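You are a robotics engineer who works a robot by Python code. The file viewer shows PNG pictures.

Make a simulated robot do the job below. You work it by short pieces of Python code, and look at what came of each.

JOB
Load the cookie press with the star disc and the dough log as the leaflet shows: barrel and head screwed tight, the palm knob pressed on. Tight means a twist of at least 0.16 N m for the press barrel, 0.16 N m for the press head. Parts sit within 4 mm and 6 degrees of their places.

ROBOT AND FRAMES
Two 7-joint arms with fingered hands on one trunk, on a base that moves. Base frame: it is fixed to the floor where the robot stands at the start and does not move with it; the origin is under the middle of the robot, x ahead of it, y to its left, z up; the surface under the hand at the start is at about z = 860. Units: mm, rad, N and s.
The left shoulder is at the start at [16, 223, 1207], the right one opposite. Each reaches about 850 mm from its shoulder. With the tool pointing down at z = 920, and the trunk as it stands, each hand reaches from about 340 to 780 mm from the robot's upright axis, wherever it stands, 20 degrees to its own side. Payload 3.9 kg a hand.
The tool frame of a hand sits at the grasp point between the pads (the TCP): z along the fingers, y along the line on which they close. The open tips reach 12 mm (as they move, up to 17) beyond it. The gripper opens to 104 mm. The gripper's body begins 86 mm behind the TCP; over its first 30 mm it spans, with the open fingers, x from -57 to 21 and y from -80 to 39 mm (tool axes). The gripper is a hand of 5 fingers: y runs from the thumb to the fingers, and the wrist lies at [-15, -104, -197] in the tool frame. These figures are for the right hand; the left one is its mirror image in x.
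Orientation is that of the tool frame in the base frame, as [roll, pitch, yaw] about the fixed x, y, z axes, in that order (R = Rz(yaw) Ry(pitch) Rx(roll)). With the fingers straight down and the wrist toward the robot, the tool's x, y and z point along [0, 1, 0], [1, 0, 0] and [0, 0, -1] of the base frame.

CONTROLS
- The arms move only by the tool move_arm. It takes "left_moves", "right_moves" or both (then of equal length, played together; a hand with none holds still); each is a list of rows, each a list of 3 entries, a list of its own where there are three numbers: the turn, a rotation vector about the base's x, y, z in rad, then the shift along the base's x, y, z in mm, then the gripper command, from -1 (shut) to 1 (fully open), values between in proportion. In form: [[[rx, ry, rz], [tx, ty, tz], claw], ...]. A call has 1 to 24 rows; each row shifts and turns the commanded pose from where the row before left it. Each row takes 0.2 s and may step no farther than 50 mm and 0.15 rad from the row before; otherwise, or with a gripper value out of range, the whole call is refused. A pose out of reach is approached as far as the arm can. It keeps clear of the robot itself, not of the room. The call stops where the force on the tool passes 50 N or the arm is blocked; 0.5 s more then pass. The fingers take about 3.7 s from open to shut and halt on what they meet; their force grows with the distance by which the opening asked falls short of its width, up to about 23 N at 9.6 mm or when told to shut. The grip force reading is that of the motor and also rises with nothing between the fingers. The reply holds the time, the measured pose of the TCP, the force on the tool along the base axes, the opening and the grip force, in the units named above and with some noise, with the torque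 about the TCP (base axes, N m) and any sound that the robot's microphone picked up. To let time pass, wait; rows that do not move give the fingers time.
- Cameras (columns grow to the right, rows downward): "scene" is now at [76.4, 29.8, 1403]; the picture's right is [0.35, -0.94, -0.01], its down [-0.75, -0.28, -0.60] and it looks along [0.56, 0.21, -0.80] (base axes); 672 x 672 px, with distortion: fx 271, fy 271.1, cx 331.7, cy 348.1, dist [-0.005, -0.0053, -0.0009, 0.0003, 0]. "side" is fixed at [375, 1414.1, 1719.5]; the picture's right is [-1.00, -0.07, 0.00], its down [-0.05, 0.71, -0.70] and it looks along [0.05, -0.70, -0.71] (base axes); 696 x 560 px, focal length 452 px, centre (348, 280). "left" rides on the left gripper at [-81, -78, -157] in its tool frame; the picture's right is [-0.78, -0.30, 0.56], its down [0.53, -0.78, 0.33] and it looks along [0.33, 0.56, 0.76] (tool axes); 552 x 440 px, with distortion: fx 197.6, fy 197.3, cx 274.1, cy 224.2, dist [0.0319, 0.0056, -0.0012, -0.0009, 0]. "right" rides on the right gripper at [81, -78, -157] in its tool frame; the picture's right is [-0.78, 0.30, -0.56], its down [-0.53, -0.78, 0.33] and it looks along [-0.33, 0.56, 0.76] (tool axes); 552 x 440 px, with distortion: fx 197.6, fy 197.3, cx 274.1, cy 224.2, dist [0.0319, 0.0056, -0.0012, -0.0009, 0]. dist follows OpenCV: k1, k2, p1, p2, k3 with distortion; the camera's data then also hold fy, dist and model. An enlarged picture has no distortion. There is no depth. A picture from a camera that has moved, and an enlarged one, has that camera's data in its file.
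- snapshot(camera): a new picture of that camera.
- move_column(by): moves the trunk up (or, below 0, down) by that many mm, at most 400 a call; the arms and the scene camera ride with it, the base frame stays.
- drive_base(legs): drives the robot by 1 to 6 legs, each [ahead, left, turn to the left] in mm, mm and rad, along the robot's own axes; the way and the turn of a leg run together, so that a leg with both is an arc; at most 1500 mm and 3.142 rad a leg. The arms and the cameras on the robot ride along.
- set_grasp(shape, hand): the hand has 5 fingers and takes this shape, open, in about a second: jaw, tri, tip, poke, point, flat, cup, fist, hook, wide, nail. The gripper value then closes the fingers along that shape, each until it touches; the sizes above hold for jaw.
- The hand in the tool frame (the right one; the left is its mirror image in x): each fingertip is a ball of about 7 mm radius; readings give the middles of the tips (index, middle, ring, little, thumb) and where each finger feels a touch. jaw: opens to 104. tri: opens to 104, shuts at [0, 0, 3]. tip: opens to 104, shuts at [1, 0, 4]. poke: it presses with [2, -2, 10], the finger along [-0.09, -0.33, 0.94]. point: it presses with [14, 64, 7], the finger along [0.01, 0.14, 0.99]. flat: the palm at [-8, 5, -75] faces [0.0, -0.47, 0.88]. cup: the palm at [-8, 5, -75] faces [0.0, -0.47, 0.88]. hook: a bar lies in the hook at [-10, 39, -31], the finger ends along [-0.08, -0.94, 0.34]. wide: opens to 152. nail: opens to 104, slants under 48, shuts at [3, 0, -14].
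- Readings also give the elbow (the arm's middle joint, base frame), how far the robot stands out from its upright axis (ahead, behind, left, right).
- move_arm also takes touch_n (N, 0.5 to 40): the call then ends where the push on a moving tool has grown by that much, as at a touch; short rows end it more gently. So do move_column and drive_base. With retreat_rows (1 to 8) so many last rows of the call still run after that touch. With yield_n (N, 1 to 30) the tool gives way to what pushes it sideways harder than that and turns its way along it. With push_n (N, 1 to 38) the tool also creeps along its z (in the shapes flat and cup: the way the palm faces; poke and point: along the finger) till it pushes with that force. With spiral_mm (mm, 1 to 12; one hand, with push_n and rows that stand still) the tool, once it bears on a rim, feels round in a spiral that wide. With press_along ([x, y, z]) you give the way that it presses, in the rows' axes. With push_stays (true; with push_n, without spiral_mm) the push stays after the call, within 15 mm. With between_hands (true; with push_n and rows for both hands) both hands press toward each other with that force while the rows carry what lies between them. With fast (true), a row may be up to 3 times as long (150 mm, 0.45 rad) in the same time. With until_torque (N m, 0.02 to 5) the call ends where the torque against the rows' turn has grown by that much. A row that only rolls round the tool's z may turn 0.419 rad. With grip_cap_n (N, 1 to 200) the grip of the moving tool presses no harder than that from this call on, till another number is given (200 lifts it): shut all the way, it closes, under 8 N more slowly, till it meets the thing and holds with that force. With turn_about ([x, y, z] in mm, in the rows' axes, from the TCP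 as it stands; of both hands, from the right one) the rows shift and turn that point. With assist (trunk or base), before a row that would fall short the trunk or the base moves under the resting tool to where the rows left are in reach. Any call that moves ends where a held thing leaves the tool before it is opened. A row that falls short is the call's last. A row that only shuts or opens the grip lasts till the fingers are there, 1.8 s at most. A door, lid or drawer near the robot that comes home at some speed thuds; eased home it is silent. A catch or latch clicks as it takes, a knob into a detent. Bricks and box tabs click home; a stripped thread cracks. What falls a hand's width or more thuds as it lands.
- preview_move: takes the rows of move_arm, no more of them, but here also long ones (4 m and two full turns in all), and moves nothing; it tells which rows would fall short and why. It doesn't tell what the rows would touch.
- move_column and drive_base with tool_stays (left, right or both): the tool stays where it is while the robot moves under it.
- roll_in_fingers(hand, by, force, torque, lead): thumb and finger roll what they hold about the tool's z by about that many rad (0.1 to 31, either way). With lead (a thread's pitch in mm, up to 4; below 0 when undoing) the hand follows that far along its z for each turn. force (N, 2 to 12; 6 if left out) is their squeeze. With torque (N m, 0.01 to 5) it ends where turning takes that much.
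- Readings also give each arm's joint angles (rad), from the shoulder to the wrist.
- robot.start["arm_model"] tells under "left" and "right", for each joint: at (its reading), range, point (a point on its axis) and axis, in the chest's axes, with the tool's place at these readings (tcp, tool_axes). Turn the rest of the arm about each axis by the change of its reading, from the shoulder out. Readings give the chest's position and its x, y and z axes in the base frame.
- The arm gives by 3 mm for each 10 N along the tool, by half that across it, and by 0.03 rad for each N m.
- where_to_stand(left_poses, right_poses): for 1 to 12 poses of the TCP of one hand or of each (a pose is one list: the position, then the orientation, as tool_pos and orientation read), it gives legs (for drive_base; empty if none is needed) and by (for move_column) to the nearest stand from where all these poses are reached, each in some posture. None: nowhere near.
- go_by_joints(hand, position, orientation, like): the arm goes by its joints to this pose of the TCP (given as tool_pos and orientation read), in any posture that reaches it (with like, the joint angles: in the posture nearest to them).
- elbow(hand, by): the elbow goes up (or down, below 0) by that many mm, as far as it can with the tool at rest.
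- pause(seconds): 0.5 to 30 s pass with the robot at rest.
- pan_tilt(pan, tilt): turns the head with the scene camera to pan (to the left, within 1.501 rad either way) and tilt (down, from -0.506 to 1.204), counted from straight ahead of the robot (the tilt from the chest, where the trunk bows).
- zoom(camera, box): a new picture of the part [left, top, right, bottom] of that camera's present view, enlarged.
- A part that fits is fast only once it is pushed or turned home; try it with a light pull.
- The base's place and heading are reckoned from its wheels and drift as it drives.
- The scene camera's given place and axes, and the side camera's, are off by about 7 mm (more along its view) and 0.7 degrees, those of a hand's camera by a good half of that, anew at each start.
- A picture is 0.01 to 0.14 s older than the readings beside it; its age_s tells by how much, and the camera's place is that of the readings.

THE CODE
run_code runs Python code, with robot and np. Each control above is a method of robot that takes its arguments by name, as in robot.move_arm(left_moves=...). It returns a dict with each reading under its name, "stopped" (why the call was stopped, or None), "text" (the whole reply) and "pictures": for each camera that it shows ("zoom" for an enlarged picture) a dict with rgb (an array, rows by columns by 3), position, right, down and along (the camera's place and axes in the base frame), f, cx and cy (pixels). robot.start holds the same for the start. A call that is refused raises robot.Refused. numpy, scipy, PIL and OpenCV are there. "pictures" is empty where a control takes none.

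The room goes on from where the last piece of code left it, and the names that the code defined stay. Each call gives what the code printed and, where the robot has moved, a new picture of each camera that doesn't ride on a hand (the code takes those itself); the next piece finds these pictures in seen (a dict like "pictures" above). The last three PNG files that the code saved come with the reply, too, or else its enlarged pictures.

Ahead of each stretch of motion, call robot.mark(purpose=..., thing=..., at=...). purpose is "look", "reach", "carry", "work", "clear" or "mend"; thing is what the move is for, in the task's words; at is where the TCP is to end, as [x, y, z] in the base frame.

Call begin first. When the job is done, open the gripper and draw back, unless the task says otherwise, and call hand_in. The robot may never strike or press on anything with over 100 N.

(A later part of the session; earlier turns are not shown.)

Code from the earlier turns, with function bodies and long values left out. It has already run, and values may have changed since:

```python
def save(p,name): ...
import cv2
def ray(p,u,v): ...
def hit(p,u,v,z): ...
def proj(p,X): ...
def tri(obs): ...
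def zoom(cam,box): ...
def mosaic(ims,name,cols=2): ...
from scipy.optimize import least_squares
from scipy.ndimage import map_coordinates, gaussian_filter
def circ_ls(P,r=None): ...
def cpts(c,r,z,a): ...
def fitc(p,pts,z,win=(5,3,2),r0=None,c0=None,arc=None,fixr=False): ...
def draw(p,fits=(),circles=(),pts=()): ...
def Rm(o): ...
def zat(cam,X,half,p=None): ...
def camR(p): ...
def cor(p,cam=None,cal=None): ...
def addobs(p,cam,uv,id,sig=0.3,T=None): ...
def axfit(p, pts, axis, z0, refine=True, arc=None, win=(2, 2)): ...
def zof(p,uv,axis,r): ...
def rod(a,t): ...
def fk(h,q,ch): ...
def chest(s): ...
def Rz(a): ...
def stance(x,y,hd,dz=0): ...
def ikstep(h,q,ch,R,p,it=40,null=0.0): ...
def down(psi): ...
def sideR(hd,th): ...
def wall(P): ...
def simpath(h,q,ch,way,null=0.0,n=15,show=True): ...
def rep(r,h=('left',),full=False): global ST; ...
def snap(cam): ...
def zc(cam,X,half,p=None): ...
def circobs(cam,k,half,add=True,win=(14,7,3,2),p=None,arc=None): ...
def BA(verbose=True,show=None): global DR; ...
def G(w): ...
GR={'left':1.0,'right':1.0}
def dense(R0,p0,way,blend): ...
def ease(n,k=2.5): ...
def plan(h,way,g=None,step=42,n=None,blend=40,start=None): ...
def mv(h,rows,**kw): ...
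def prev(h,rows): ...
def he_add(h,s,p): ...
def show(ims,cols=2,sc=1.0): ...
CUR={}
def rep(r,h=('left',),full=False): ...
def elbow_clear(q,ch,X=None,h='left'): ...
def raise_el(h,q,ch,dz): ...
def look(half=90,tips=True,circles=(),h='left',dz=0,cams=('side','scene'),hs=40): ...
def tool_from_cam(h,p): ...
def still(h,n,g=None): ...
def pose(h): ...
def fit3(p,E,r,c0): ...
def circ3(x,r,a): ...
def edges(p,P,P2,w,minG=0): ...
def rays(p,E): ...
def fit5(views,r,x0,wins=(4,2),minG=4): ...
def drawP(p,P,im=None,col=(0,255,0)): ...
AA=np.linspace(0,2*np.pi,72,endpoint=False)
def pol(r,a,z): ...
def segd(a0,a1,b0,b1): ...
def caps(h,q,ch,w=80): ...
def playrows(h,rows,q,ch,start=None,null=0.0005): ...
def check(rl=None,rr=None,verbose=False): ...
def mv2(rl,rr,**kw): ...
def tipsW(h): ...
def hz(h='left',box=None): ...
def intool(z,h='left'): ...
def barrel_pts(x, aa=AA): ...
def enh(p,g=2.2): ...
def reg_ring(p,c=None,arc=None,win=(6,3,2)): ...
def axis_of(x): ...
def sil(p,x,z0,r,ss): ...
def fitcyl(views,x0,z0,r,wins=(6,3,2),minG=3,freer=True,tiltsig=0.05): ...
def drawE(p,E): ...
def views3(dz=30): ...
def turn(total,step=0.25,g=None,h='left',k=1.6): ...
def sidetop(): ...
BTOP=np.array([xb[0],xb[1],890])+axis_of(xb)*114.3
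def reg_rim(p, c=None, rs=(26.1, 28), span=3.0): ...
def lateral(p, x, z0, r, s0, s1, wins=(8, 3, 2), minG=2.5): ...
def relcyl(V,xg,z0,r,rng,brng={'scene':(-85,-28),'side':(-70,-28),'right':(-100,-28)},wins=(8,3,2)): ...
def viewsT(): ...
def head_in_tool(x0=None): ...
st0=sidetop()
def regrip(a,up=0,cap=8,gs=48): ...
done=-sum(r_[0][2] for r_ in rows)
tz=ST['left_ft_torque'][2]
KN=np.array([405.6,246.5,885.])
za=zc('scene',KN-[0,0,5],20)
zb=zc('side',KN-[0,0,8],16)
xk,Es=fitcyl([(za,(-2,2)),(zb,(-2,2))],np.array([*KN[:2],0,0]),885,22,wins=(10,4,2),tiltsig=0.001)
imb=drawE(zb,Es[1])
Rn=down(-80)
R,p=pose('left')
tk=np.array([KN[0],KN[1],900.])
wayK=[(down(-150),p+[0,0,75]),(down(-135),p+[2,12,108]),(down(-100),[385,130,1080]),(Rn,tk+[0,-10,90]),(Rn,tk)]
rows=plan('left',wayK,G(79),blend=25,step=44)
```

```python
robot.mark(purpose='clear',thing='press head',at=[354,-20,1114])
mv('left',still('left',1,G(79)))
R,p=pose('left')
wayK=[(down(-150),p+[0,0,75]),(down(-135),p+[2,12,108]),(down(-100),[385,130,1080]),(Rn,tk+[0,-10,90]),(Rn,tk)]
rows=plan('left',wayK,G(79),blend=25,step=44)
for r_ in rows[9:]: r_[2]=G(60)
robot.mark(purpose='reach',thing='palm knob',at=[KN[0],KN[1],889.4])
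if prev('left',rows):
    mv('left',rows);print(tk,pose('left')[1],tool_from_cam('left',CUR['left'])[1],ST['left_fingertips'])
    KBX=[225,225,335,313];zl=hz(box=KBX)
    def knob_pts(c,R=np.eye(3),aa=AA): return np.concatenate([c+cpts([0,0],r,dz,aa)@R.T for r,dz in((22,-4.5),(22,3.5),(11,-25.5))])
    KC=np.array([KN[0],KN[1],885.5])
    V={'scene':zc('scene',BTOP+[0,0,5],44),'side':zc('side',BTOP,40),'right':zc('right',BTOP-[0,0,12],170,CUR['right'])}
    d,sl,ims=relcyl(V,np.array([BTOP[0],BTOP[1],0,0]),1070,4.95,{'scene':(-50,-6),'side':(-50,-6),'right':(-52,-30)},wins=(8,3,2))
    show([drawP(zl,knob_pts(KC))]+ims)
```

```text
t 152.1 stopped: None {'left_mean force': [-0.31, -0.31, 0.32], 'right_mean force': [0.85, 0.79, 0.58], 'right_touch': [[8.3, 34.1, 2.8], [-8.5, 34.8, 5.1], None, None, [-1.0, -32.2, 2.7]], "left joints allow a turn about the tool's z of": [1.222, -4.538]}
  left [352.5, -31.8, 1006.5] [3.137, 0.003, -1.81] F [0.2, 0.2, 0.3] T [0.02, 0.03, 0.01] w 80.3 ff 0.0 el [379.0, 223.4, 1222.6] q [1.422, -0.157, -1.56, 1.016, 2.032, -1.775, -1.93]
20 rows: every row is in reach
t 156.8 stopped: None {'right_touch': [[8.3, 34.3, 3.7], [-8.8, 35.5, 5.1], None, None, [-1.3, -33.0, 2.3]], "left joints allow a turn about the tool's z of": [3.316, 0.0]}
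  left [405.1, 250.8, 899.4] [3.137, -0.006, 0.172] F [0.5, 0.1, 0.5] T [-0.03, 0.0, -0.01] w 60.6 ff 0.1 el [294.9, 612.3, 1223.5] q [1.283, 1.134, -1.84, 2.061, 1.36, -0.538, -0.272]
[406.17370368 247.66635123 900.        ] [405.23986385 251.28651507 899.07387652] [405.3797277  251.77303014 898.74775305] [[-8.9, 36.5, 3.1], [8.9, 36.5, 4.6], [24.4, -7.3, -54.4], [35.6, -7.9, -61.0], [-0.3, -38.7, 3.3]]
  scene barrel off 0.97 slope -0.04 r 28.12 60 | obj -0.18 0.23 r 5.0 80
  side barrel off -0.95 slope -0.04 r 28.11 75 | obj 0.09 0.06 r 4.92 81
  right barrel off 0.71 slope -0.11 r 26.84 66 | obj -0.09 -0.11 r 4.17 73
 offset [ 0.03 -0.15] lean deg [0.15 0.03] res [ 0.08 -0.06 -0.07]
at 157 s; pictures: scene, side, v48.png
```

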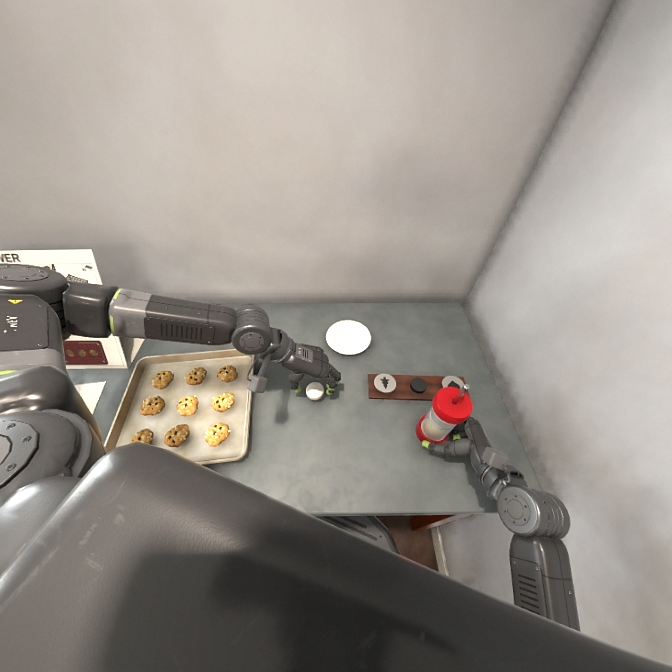

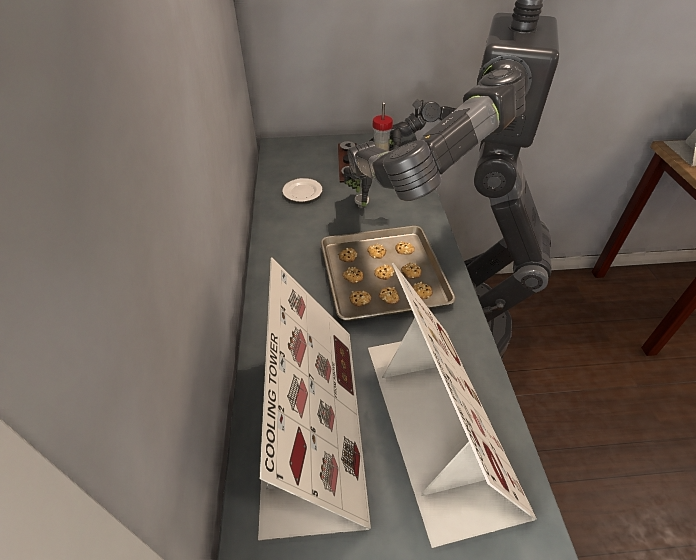

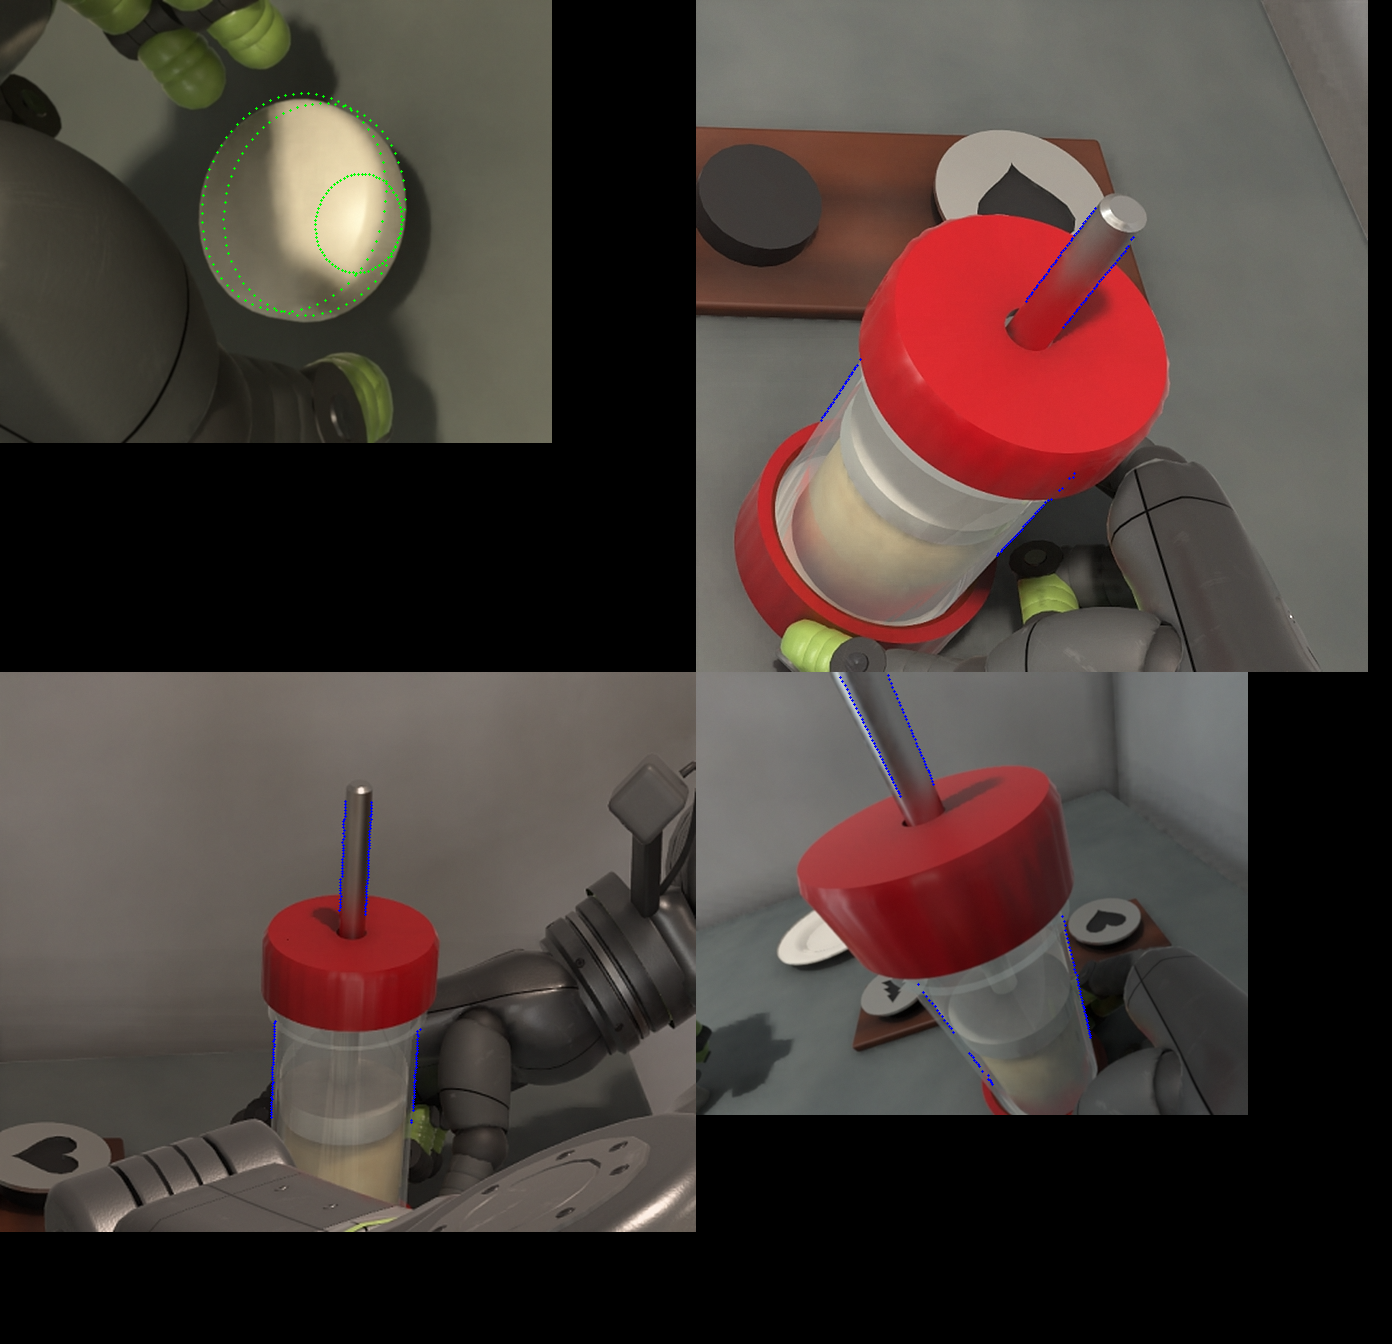

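```python
PROF=((21,-5.5),(22,-4),(22,3),(20.5,5.8))
def hull3(p,c,R,prof=PROF,n=72):
    P=np.concatenate([c+cpts([0,0],r,dz,np.linspace(0,2*np.pi,360,endpoint=False))@R.T for r,dz in prof]);uv=proj(p,P)
    a=np.linspace(0,2*np.pi,n,endpoint=False);N=np.stack([np.cos(a),np.sin(a)],1);j=(uv@N.T).argmax(0);return uv[j],N
def edges2(p,uv,nn,w,minG=4):
    im=gaussian_filter(p['rgb'].astype(float),(0.8,0.8,0));s=np.arange(-w-0.5,w+0.51,0.25);Q=uv[:,None,:]+s[None,:,None]*nn[:,None,:]
    V_=np.stack([map_coordinates(im[...,ch],[Q[...,1],Q[...,0]],order=3,mode='nearest') for ch in range(3)],-1)
    G_=np.linalg.norm(V_[:,4:]-V_[:,:-4],axis=-1);j=G_.argmax(1);return uv+s[2:-2][j][:,None]*nn,(j>0)&(j<G_.shape[1]-1)&(G_.max(1)>minG)
def fitknob(ps,c0,R=np.eye(3),zsig=0.5,wins=(12,5,3)):
    c=np.array(c0,float)
    for w in wins:
        D_=[]
        for p in ps: uv,N=hull3(p,c,R);E,ok=edges2(p,uv,N,w);D_.append((E,N,ok))
        f=lambda x:np.concatenate([((hull3(p,x,R)[0]-E)*N).sum(1)[ok] for p,(E,N,ok) in zip(ps,D_)]+[np.full(30,(x[2]-c0[2])/zsig*.3)])
        o=least_squares(f,c,loss='soft_l1' if w>5 else 'cauchy',f_scale=1.0,diff_step=None,x_scale=1);c=o.x
    return c,[drawP(p,knob_pts(c,R,AA[::2]),drawE(p,E[ok])) for p,(E,N,ok) in zip(ps,D_)]
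c,ims=fitknob([zl],KC);R,p=tool_from_cam('left',zl);kt=R.T@(c-p);print(c,kt,fitknob([zl],c,zsig=50)[0])
sh=R@(kt-np.array([0,0.0,3.8]));print(sh)
mv('left',[[[0,0,0],(sh/2).tolist(),G(54)]]*2+still('left',1,G(54)));print(pose('left')[1])
zl=hz(box=KBX);c,ims2=fitknob([zl],KC);R,p=tool_from_cam('left',zl);print(c,R.T@(c-p),R.T@(fitknob([zl],c,zsig=50)[0]-p))
show(ims+ims2+[draw(zc('scene',KC,24),pts=tipsW('left')),draw(zc('side',KC,20),pts=tipsW('left'))])
```

```text
[406.07709735 249.20408784 886.58263068] [ 0.15427738  2.59730278 12.17810363] [405.36056627 249.64708273 887.72400831]
[ 0.66440095 -2.55793733 -8.36528132]
t 158.4 stopped: None {'right_touch': [[8.1, 34.0, 3.6], [-9.4, 34.4, 5.7], None, None, [-0.7, -33.1, 2.9]], "left joints allow a turn about the tool's z of": [3.316, 0.0]}
  left [407.7, 245.3, 892.7] [3.137, -0.006, 0.172] F [-0.1, -0.4, -0.6] T [-0.01, 0.02, 0.01] w 53.1 ff 0.1 el [299.6, 604.4, 1218.2] q [1.267, 1.11, -1.838, 2.04, 1.342, -0.525, -0.26]
[407.52260659 245.54627137 892.44730195]
[406.34593402 247.53114258 886.50047935] [-0.73576067 -1.90290312  5.68172145] [-1.87776697 -2.96354963  3.83532194]
at 158 s; pictures: scene, side, v49.png
```

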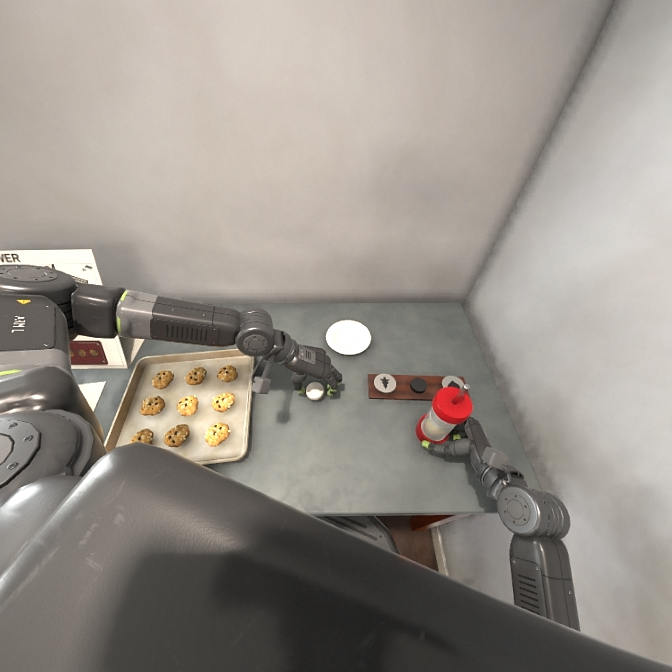

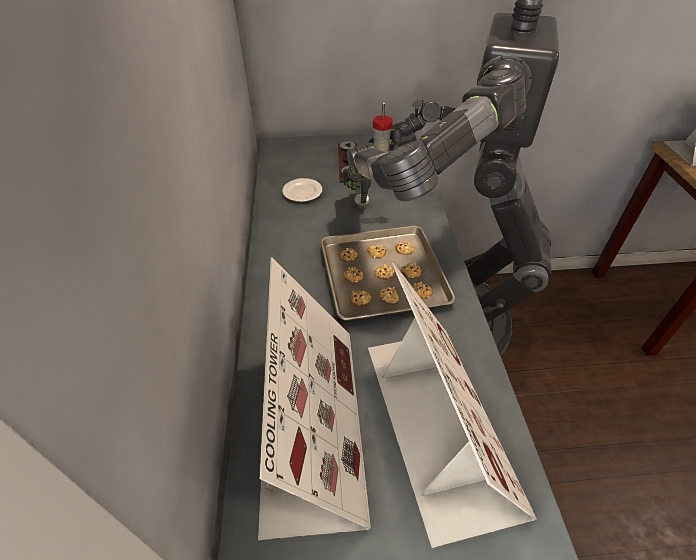

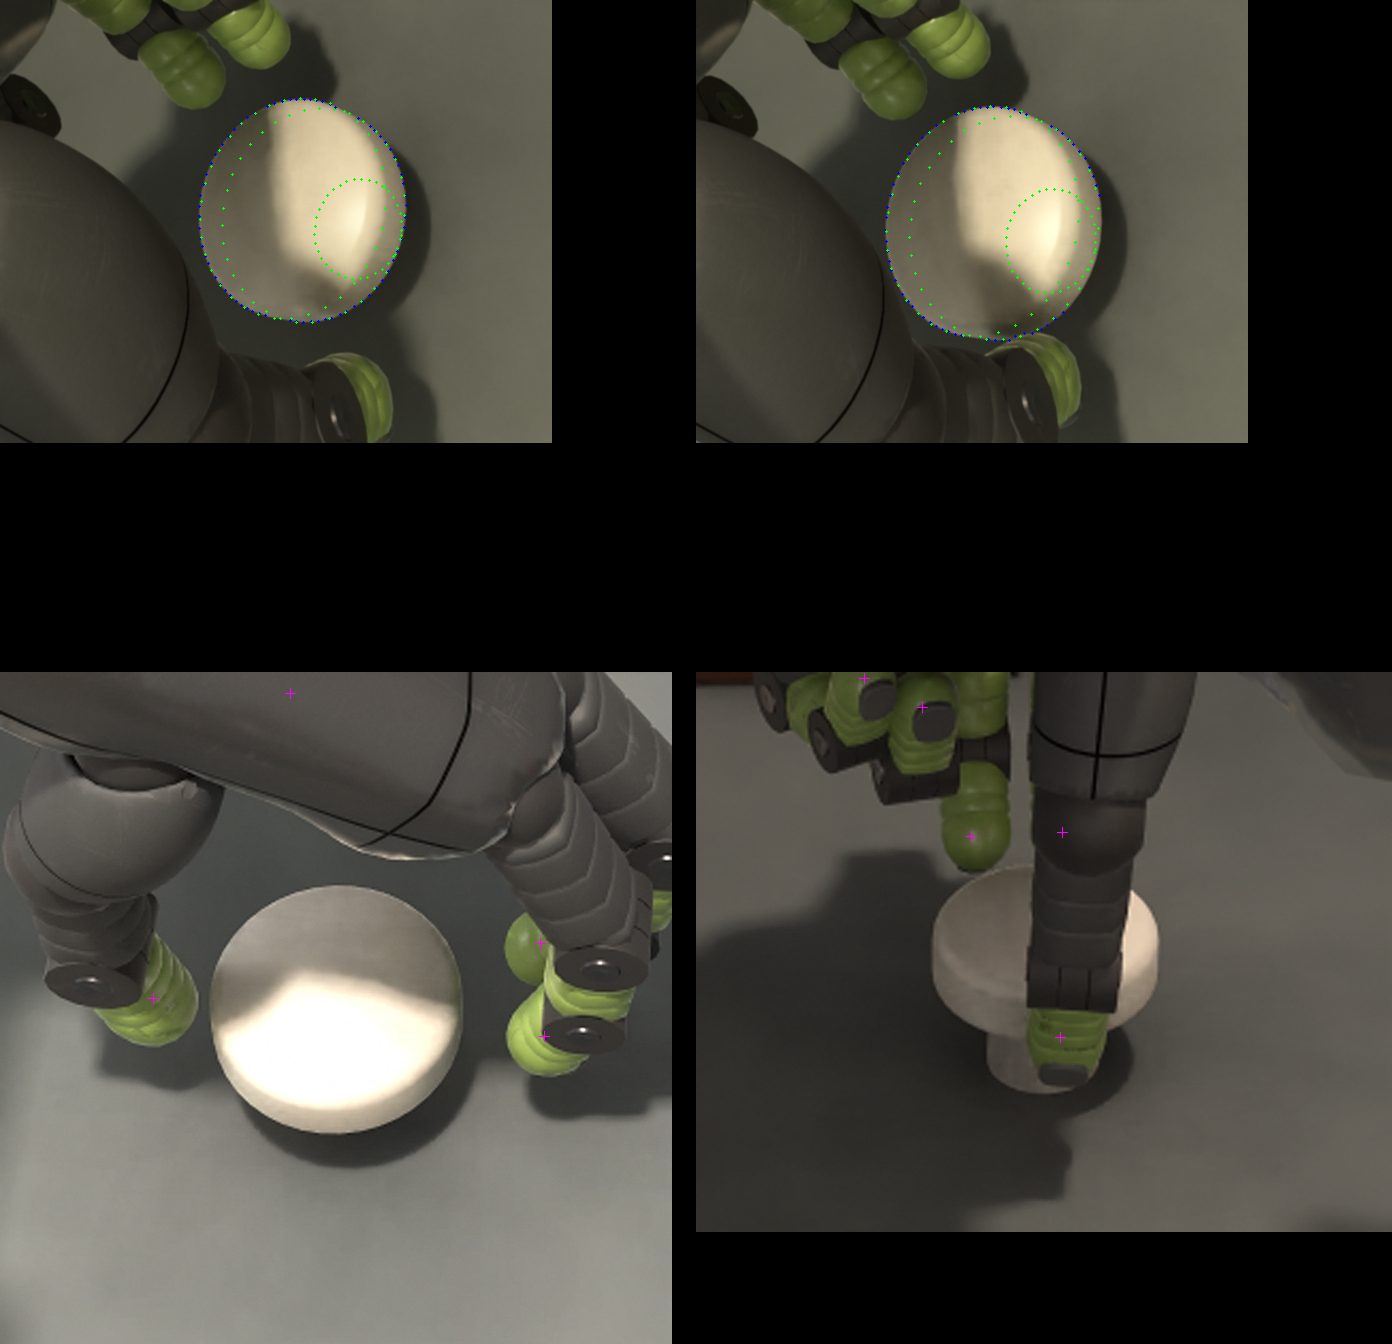

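```python
mv('left',[[[0,0,0],[-1.1,1.8,-2.4],G(50)]]+still('left',1,G(50))+still('left',1,G(30)),grip_cap_n=6);print(pose('left')[1],ST['left_fingertips'])
def knob_in_tool(c0=(0,0,3.8)):
    t=intool(hz(box=KBX));c,ims=fitknob([t],np.array(c0,float),R=np.diag([1.,-1,-1]),zsig=1.0,wins=(8,4,3));print('knob in tool',c.round(2));return c,ims[0]
kt,im=knob_in_tool();show([im,draw(zc('side',KC,20),pts=tipsW('left'))])
```

```text
t 160.4 stopped: None {'left_mean force': [0.18, 0.04, 0.12], 'left_touch': [[-7.1, 19.5, 5.2], [7.0, 20.2, 5.9], None, None, [0.0, -20.8, 4.2]], 'right_mean force': [-0.66, 0.04, 0.09], 'right_touch': [[8.5, 34.7, 3.3], [-9.0, 35.2, 4.8], None, None, [-0.1, -33.2, 3.4]], "left joints allow a turn about the tool's z of": [3.316, 0.0]}
  left [405.6, 246.9, 889.2] [3.137, -0.006, 0.172] F [0.4, -0.3, 0.2] T [-0.03, 0.01, 0.0] w 34.8 ff 5.8 el [300.7, 607.0, 1216.7] q [1.262, 1.11, -1.84, 2.039, 1.335, -0.52, -0.258]
[405.36460493 246.83506101 888.94615177] [[-7.5, 24.2, 4.0], [9.6, 24.9, 5.0], [25.3, -6.6, -60.9], [35.9, -6.7, -66.3], [0.8, -26.2, 3.5]]
knob in tool [-0.34 -0.3   2.4 ]
at 160 s; pictures: scene, side, v50.png
```

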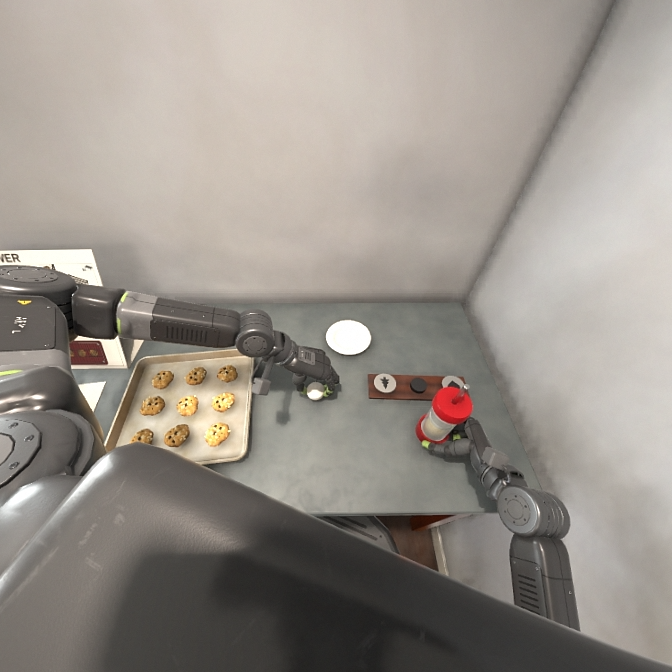

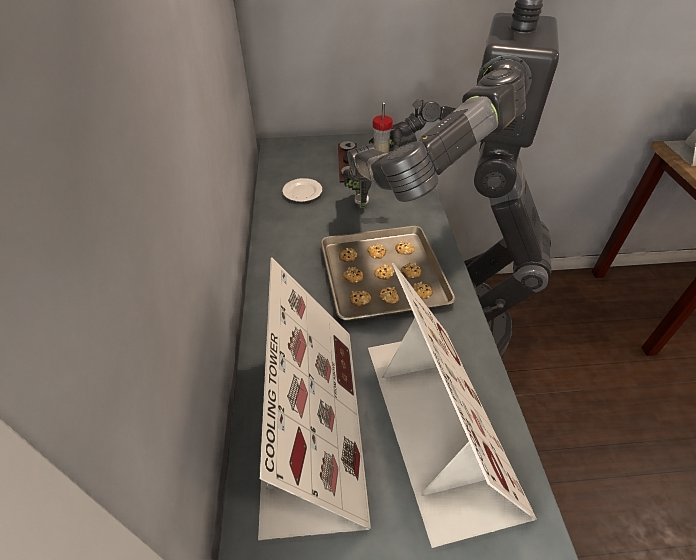

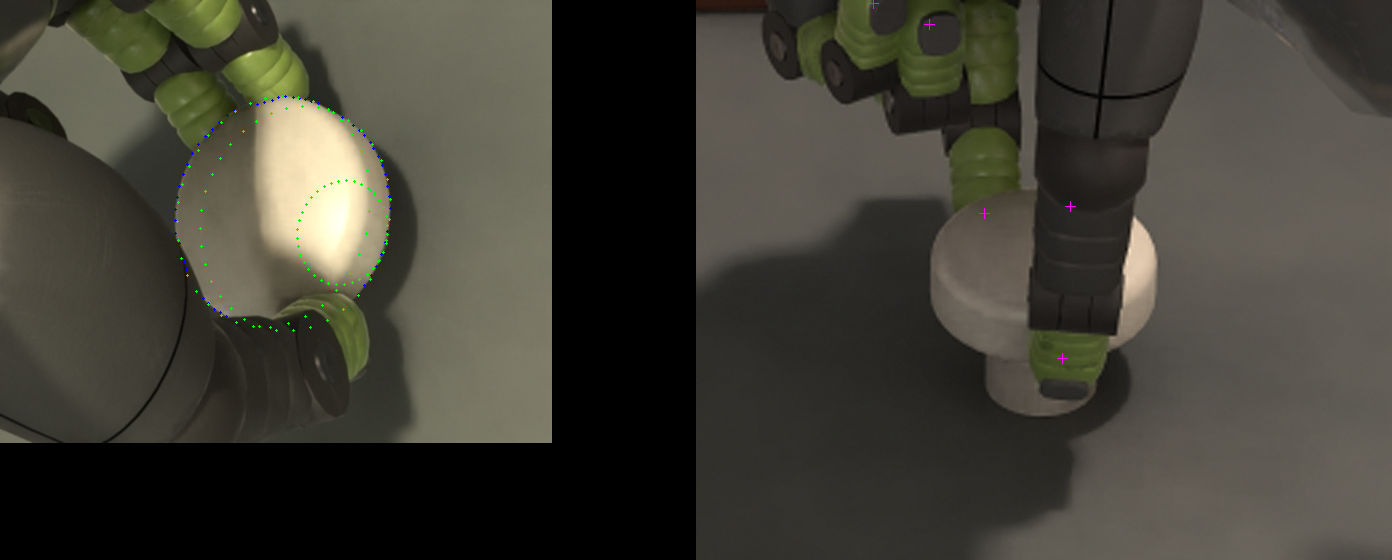

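```python
robot.mark(purpose='carry',thing='palm knob',at=[352,-32,1095])
mv('left',[[[0,0,0],[0,0,4],GR['left']],[[0,0,0],[0,0,7],GR['left']]]);print(ST['left_fingertips'])
kt2,im2=knob_in_tool();show([im,im2,draw(zc('side',KC+[0,0,11],20),pts=tipsW('left'))])
```

```text
t 161.3 stopped: None {'left_touch': [[-7.7, 19.1, 4.6], [7.1, 19.7, 5.0], None, None, [-0.3, -21.7, 3.5]], 'right_touch': [[8.0, 34.2, 3.6], [-9.1, 34.8, 5.5], None, None, [-0.7, -33.5, 3.3]], "left joints allow a turn about the tool's z of": [3.316, 0.0]}
  left [406.0, 246.3, 900.3] [3.137, -0.006, 0.172] F [0.0, -0.1, -0.5] T [0.01, -0.01, 0.0] w 34.8 ff 5.8 el [295.5, 609.1, 1219.7] q [1.279, 1.124, -1.829, 2.061, 1.347, -0.545, -0.255]
[[-9.5, 24.9, 3.4], [9.6, 24.9, 5.0], [25.2, -5.0, -65.0], [37.3, -6.0, -70.3], [0.8, -26.2, 3.5]]
knob in tool [-0.2  -0.28  2.67]
at 161 s; pictures: scene, side, v51.png
```

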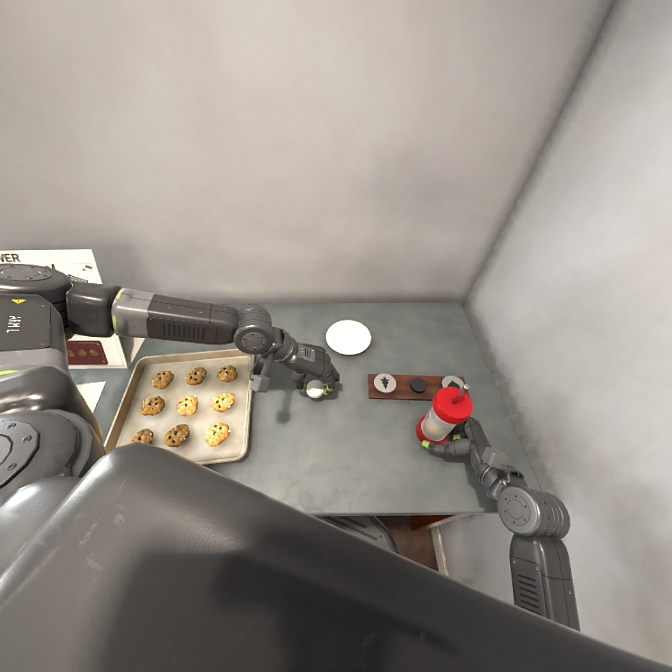

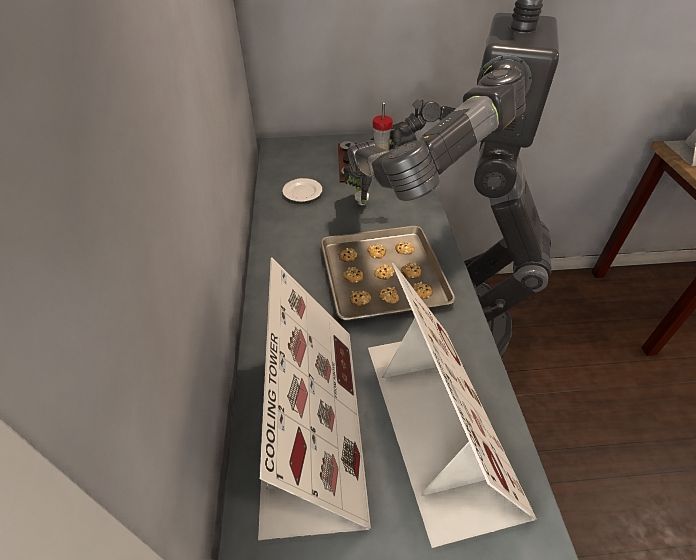

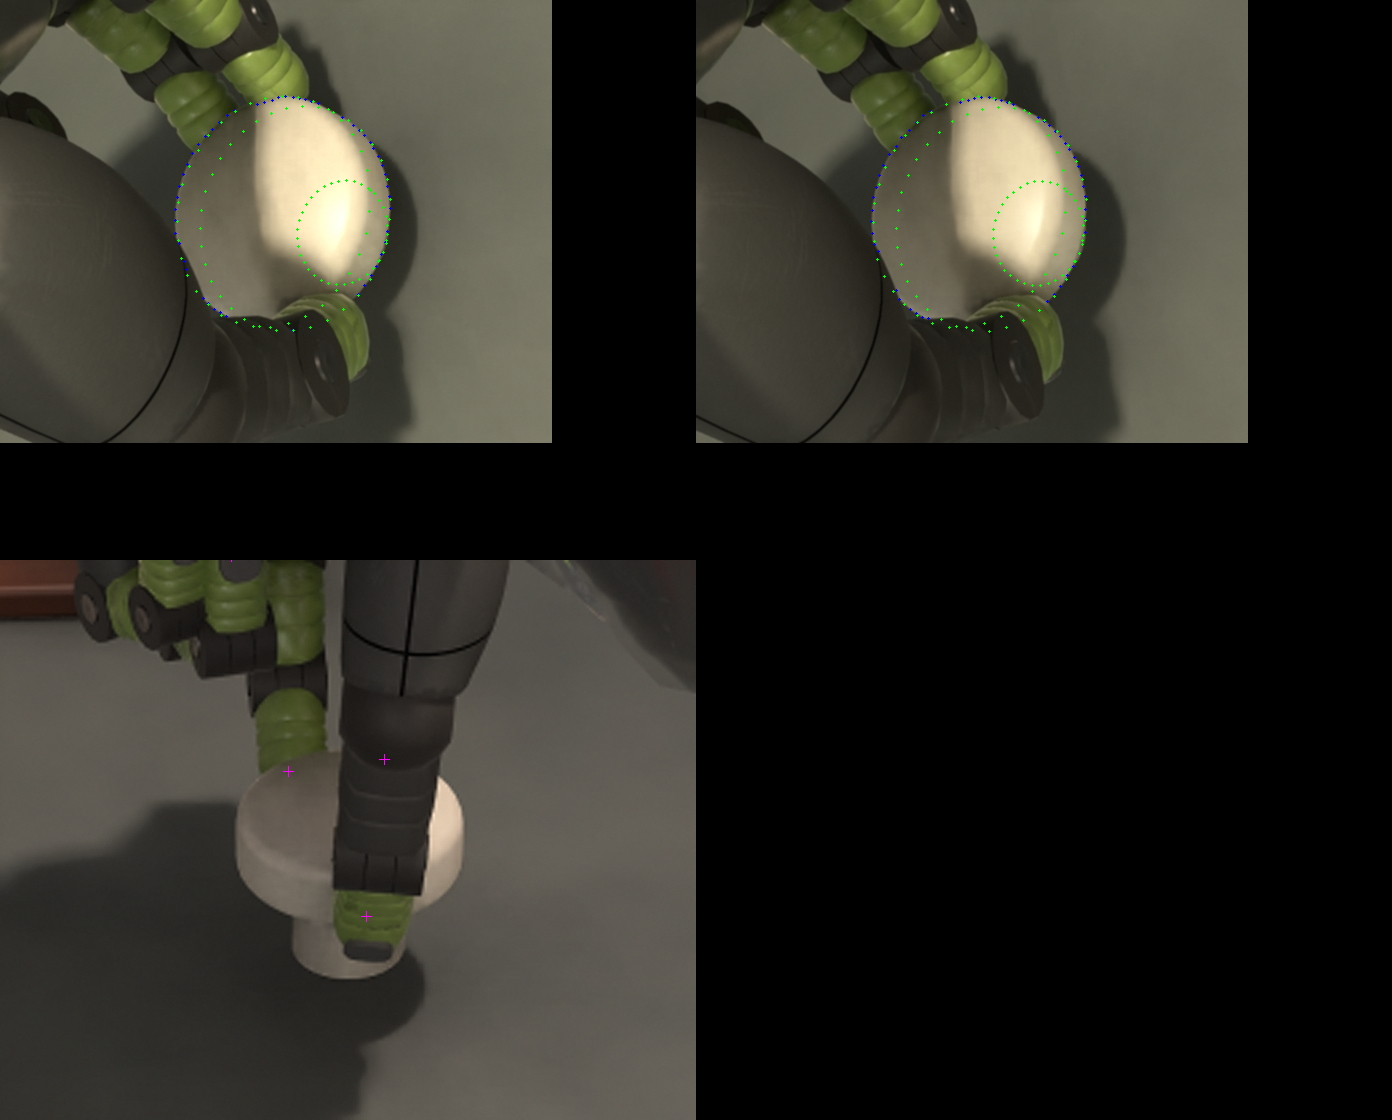

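```python
zs_=zc('scene',BTOP+[0,0,30],34);fh=fitc(zs_,None,1012.4,r0=32,c0=BTOP,win=(8,3,2));print('head top',fh['c'],fh['r'],fh['n'])
HT=np.array([BTOP[0],BTOP[1],1012.4]);RT=np.array([BTOP[0],BTOP[1]-0.15,1070.4]);RH=fh['r']
Rn2=down(-130);t9=np.array([351.9,-32.0,1105.])
R,p=pose('left')
rows=plan('left',[(Rn,p+[0,-8,60]),(Rn2,[358,25,1124]),(Rn2,t9+[0,0,18]),(Rn2,t9)],step=36,blend=30)+still('left',2)
check(rows)
if prev('left',rows):
    mv('left',rows);print(t9,pose('left')[1])
    kt2,im2=knob_in_tool();R,p=pose('left');KW=p+R@kt2;print(KW-RT)
    V={'scene':zc('scene',RT,44),'left':hz(box=[235,225,385,345]),'side':zc('side',RT,36)}
    show([im2]+[drawP(v,np.r_[knob_pts(KW,aa=AA[::2]),cpts(HT,RH,HT[2],AA)]) for v in V.values()])
```

```text
head top [ 351.6657714   -30.84582426 1012.4       ] 32.0854334332282 118
arms (53, 'fing', 'cam') wall (108, 'wrist') rod (51, 'cam') end elbows [ 410.  340. 1279.] [-115. -134.  964.]
17 rows: every row is in reach
t 165.6 stopped: None {'left_mean force': [0.0, -0.21, -0.21], 'left_touch': [[-7.2, 18.8, 4.6], [6.9, 20.4, 4.8], None, None, [0.3, -21.0, 4.5]], 'right_mean force': [-0.61, 0.56, 0.74], 'right_touch': [[9.0, 34.0, 3.2], [-7.9, 34.2, 4.7], None, None, [-0.6, -33.3, 3.1]], "left joints allow a turn about the tool's z of": [2.269, -3.491]}
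  left [353.0, -30.7, 1106.8] [-3.14, 0.001, -0.69] F [0.5, 0.0, -0.2] T [0.03, 0.0, 0.01] w 34.3 ff 5.5 el [412.7, 341.7, 1285.2] q [1.616, 0.22, -1.52, 1.574, 2.044, -1.141, -0.763]
[ 351.9  -32.  1105. ] [ 352.38061487  -31.15616667 1106.04991206]
knob in tool [ 0.01 -0.39  3.29]
[ 0.91178235  1.51389405 32.3646054 ]
at 166 s; pictures: scene, side, v52.png
```

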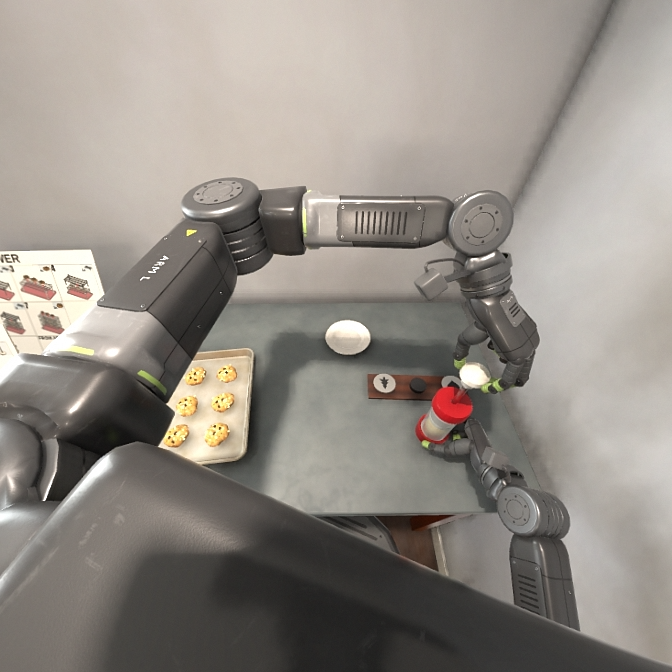

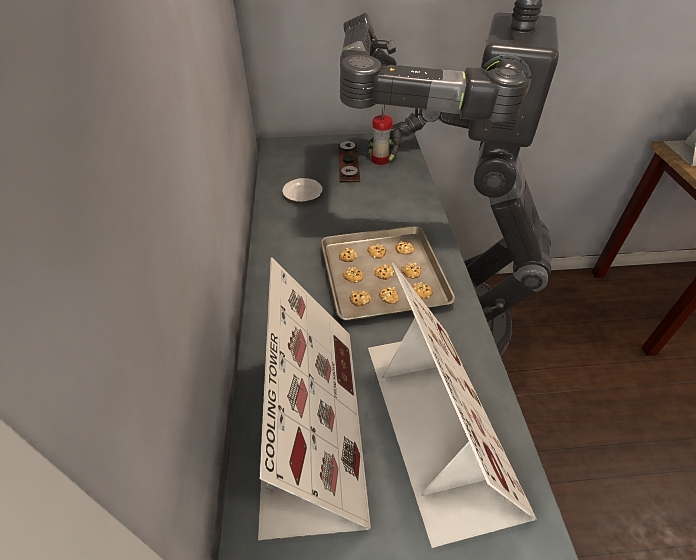

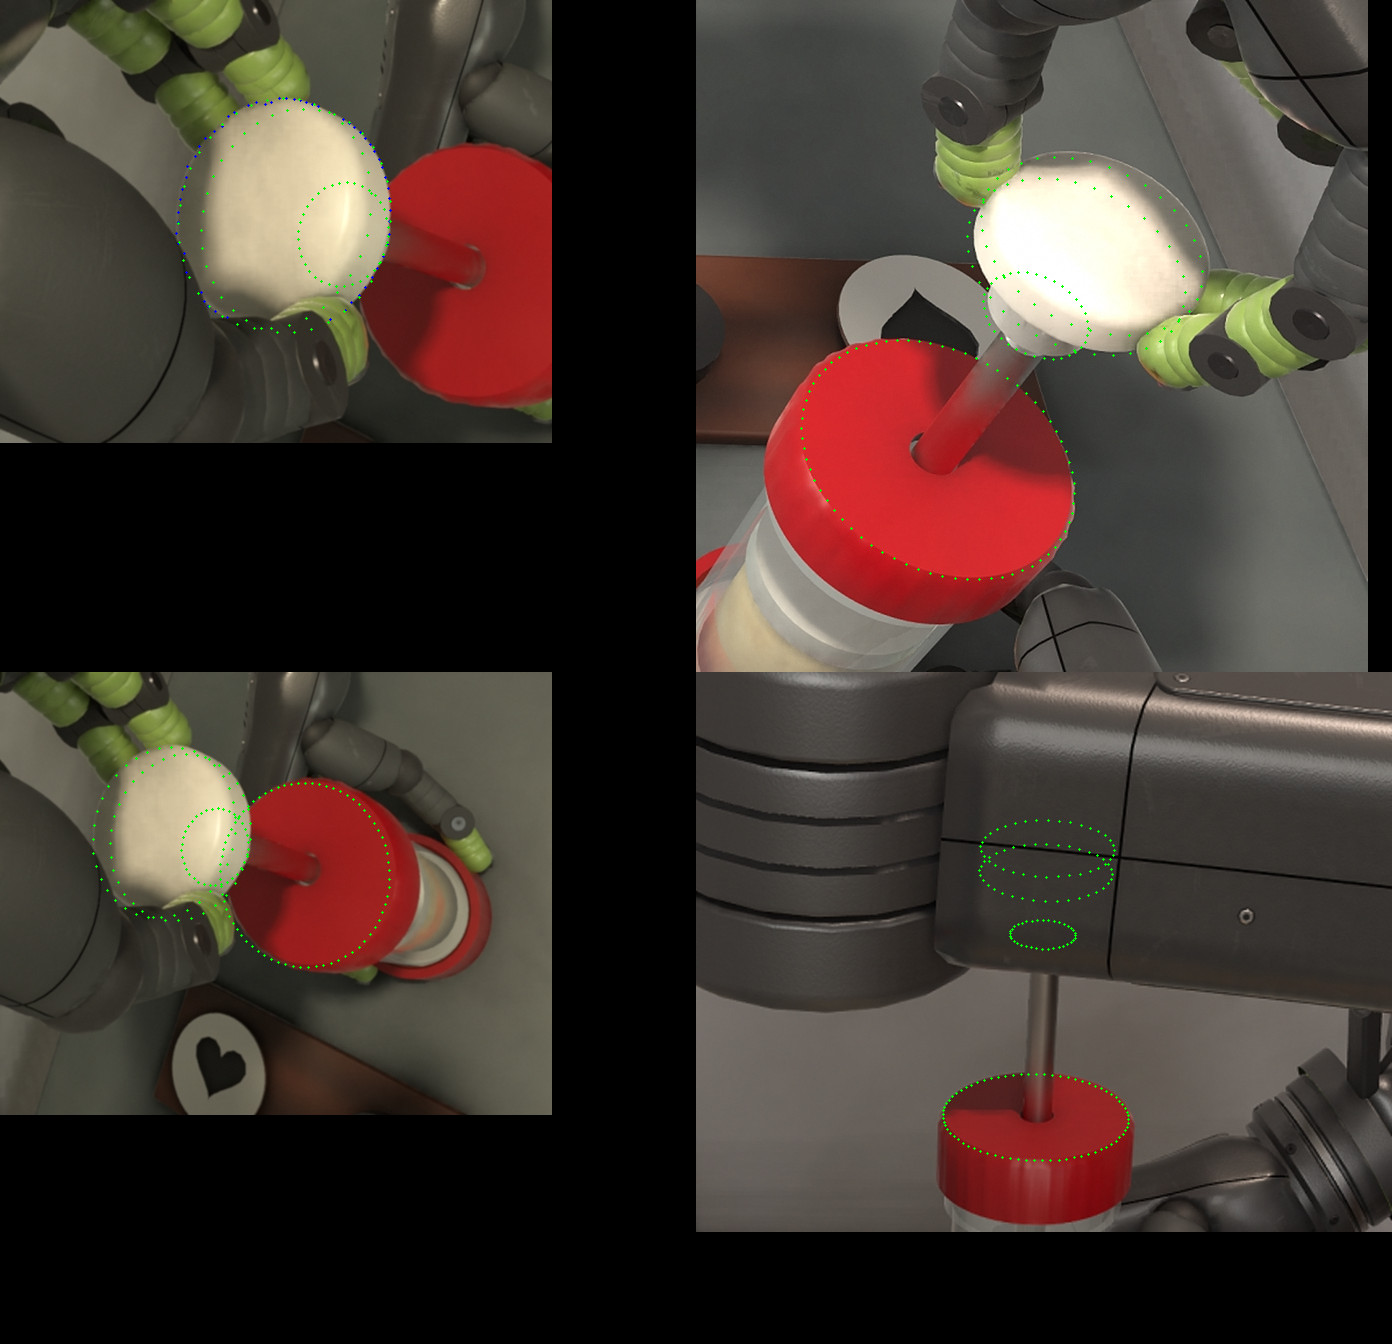

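```python
def reg_head(p):
    f=fitc(p,None,HT[2],r0=RH,c0=HT,win=(6,3,2),fixr=True);q=dict(p);q['position']=p['position']+(HT-f['c']);print(' head in',p['cam'],(f['c']-HT).round(1),f['n']);return q,HT-f['c']
Vs,ds=reg_head(V['scene']);Vl,dl=reg_head(V['left'])
zk=zc('scene',KW-[0,0,15],24);zk['position']=zk['position']+ds
zl=hz(box=KBX);zl['position']=zl['position']+dl
c,ims=fitknob([zk,zl],KW,zsig=20);print('cap',c-RT)
for p in(Vs,Vl):
    O=lateral(p,np.array([RT[0],RT[1],0,0]),1070,5,-52,-12,wins=(4,2));print(p['cam'],'rod',O['pos']-RT[:2]@O['e'],O['e'],O['r'],O['n'])
show([zk]+ims)
```

```text
head in scene [0.5 0.5 0. ] 105
 head in left [-1.7  1.5  0. ] 72
cap [ 1.89879919 -0.15630742 32.50687046]
scene rod -0.26077735254304457 [0.59406892 0.80441415] 5.009416500993557 82
left rod -0.33439517234660343 [0.99299069 0.11819258] 4.773356251304142 80
at 166 s; pictures: v53.png
```

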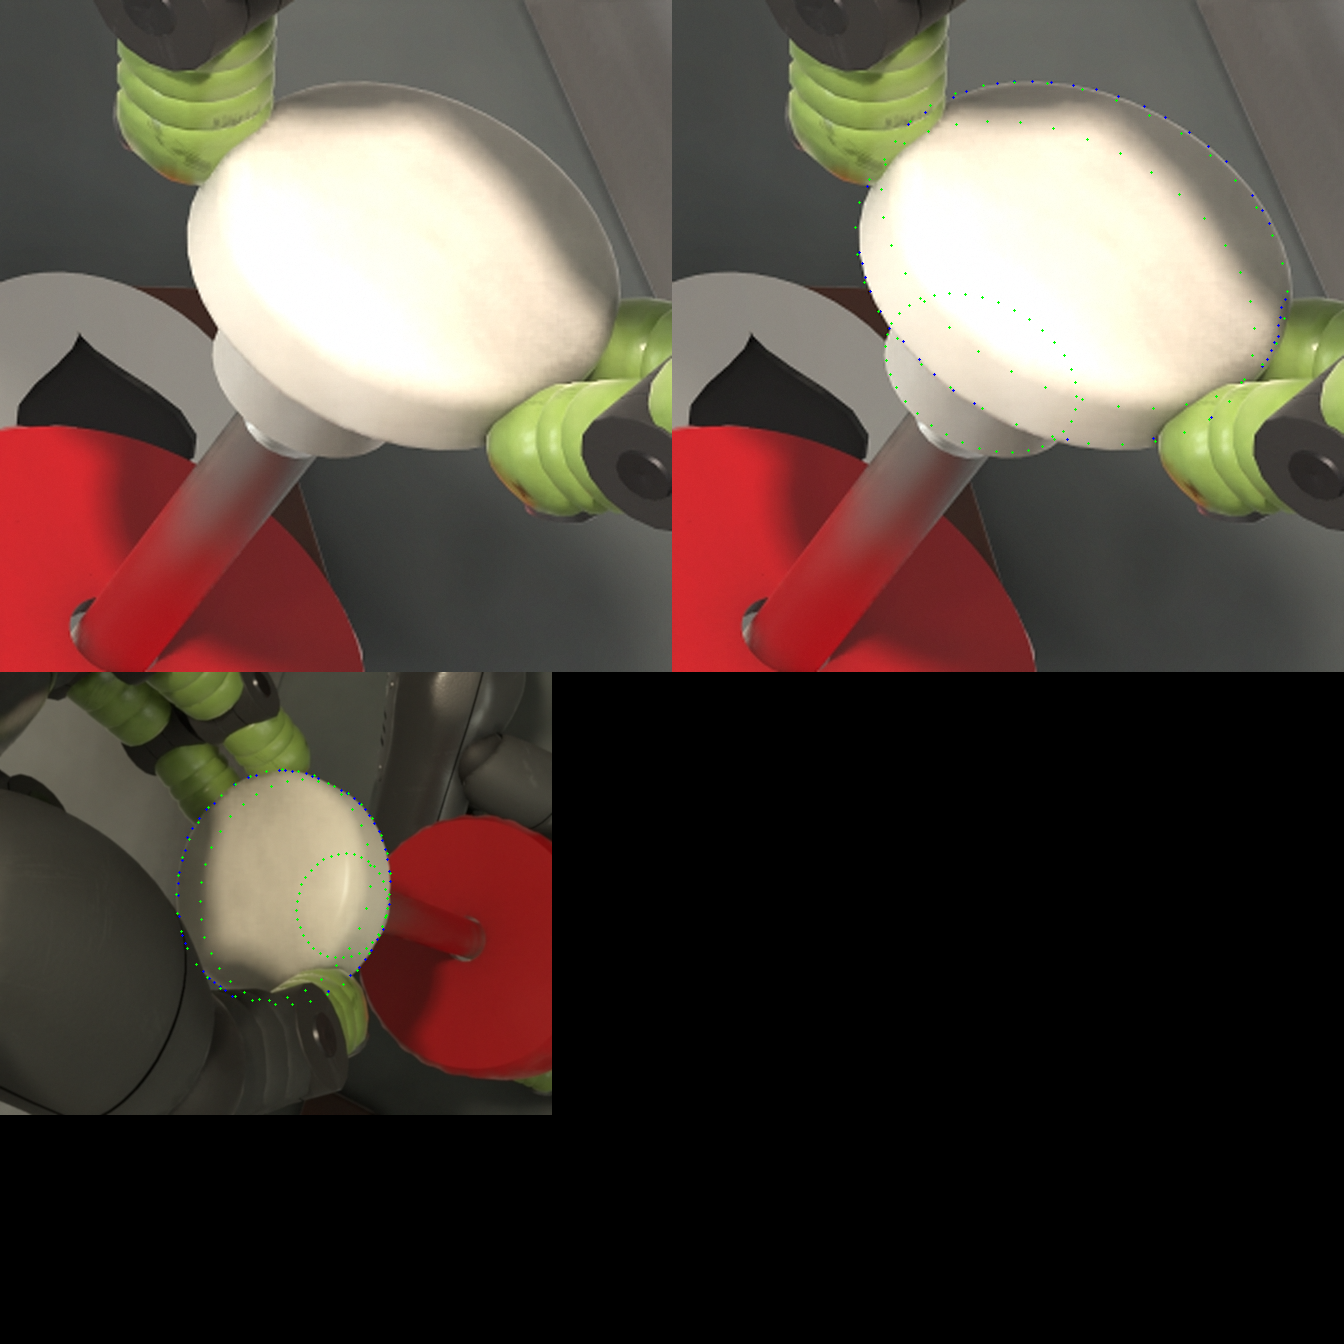

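```python
g=GR['left']
rows=[[[0,0,0],[-2.1,0,-1],g],[[0,0,0],[0,0,-1.5],g]]+[[[0,0,0],[0,0,-2],g]]*11
mv('left',rows,touch_n=2.5);print(pose('left')[1])
def knobstate():
    R,p=pose('left');kt2,im2=knob_in_tool();KW=p+R@kt2
    V={'scene':zc('scene',RT-[0,0,10],44),'left':hz(box=[235,225,385,345])}
    Vs,ds=reg_head(V['scene']);Vl,dl=reg_head(V['left'])
    zk=zc('scene',KW-[0,0,15],24);zk['position']=zk['position']+ds
    zl=hz(box=KBX);zl['position']=zl['position']+dl
    c,ims=fitknob([zk,zl],KW,zsig=20);print('cap',(c-RT).round(2),'depth on rod',round(25.8-(c-RT)[2],1))
    show(ims+[zc('side',BTOP-[0,0,40],44),zc('right',BTOP-[0,0,30],170,CUR['right'])]);return c
c=knobstate()
```

```text
t 169.0 stopped: stopped in row 13 (left hand): the force on the tool changed by as much as was asked; the commanded pose now lies on the row's line, as far along as the tool got {'left_touch': [[-7.2, 18.8, 5.4], [7.3, 20.0, 5.0], None, None, [-0.2, -22.8, 3.6]], 'right_touch': [[8.9, 33.3, 3.6], [-8.0, 34.0, 5.5], None, None, [0.1, -33.4, 3.7]], "left joints allow a turn about the tool's z of": [2.269, -3.491], 'heard': 'snap', 'stopped in row 13 (left hand)': "the force on the tool changed by as much as was asked; the commanded pose now lies on the row's line, as far along as the tool got"}
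  left [351.6, -30.8, 1083.5] [-3.14, 0.001, -0.69] F [0.1, -0.7, -0.2] T [0.01, -0.02, 0.0] w 33.9 ff 6.0 el [413.0, 341.2, 1271.5] q [1.576, 0.223, -1.538, 1.588, 2.007, -1.115, -0.766]
[ 350.02193688  -31.02230074 1083.79728708]
knob in tool [-0.51 -0.97  2.57]
 head in scene [0.5 0.5 0. ] 102
 head in left [-1.1  0.   0. ] 46
cap [-1.93  2.5  12.23] depth on rod 13.6
at 169 s; pictures: scene, side, v54.png
```

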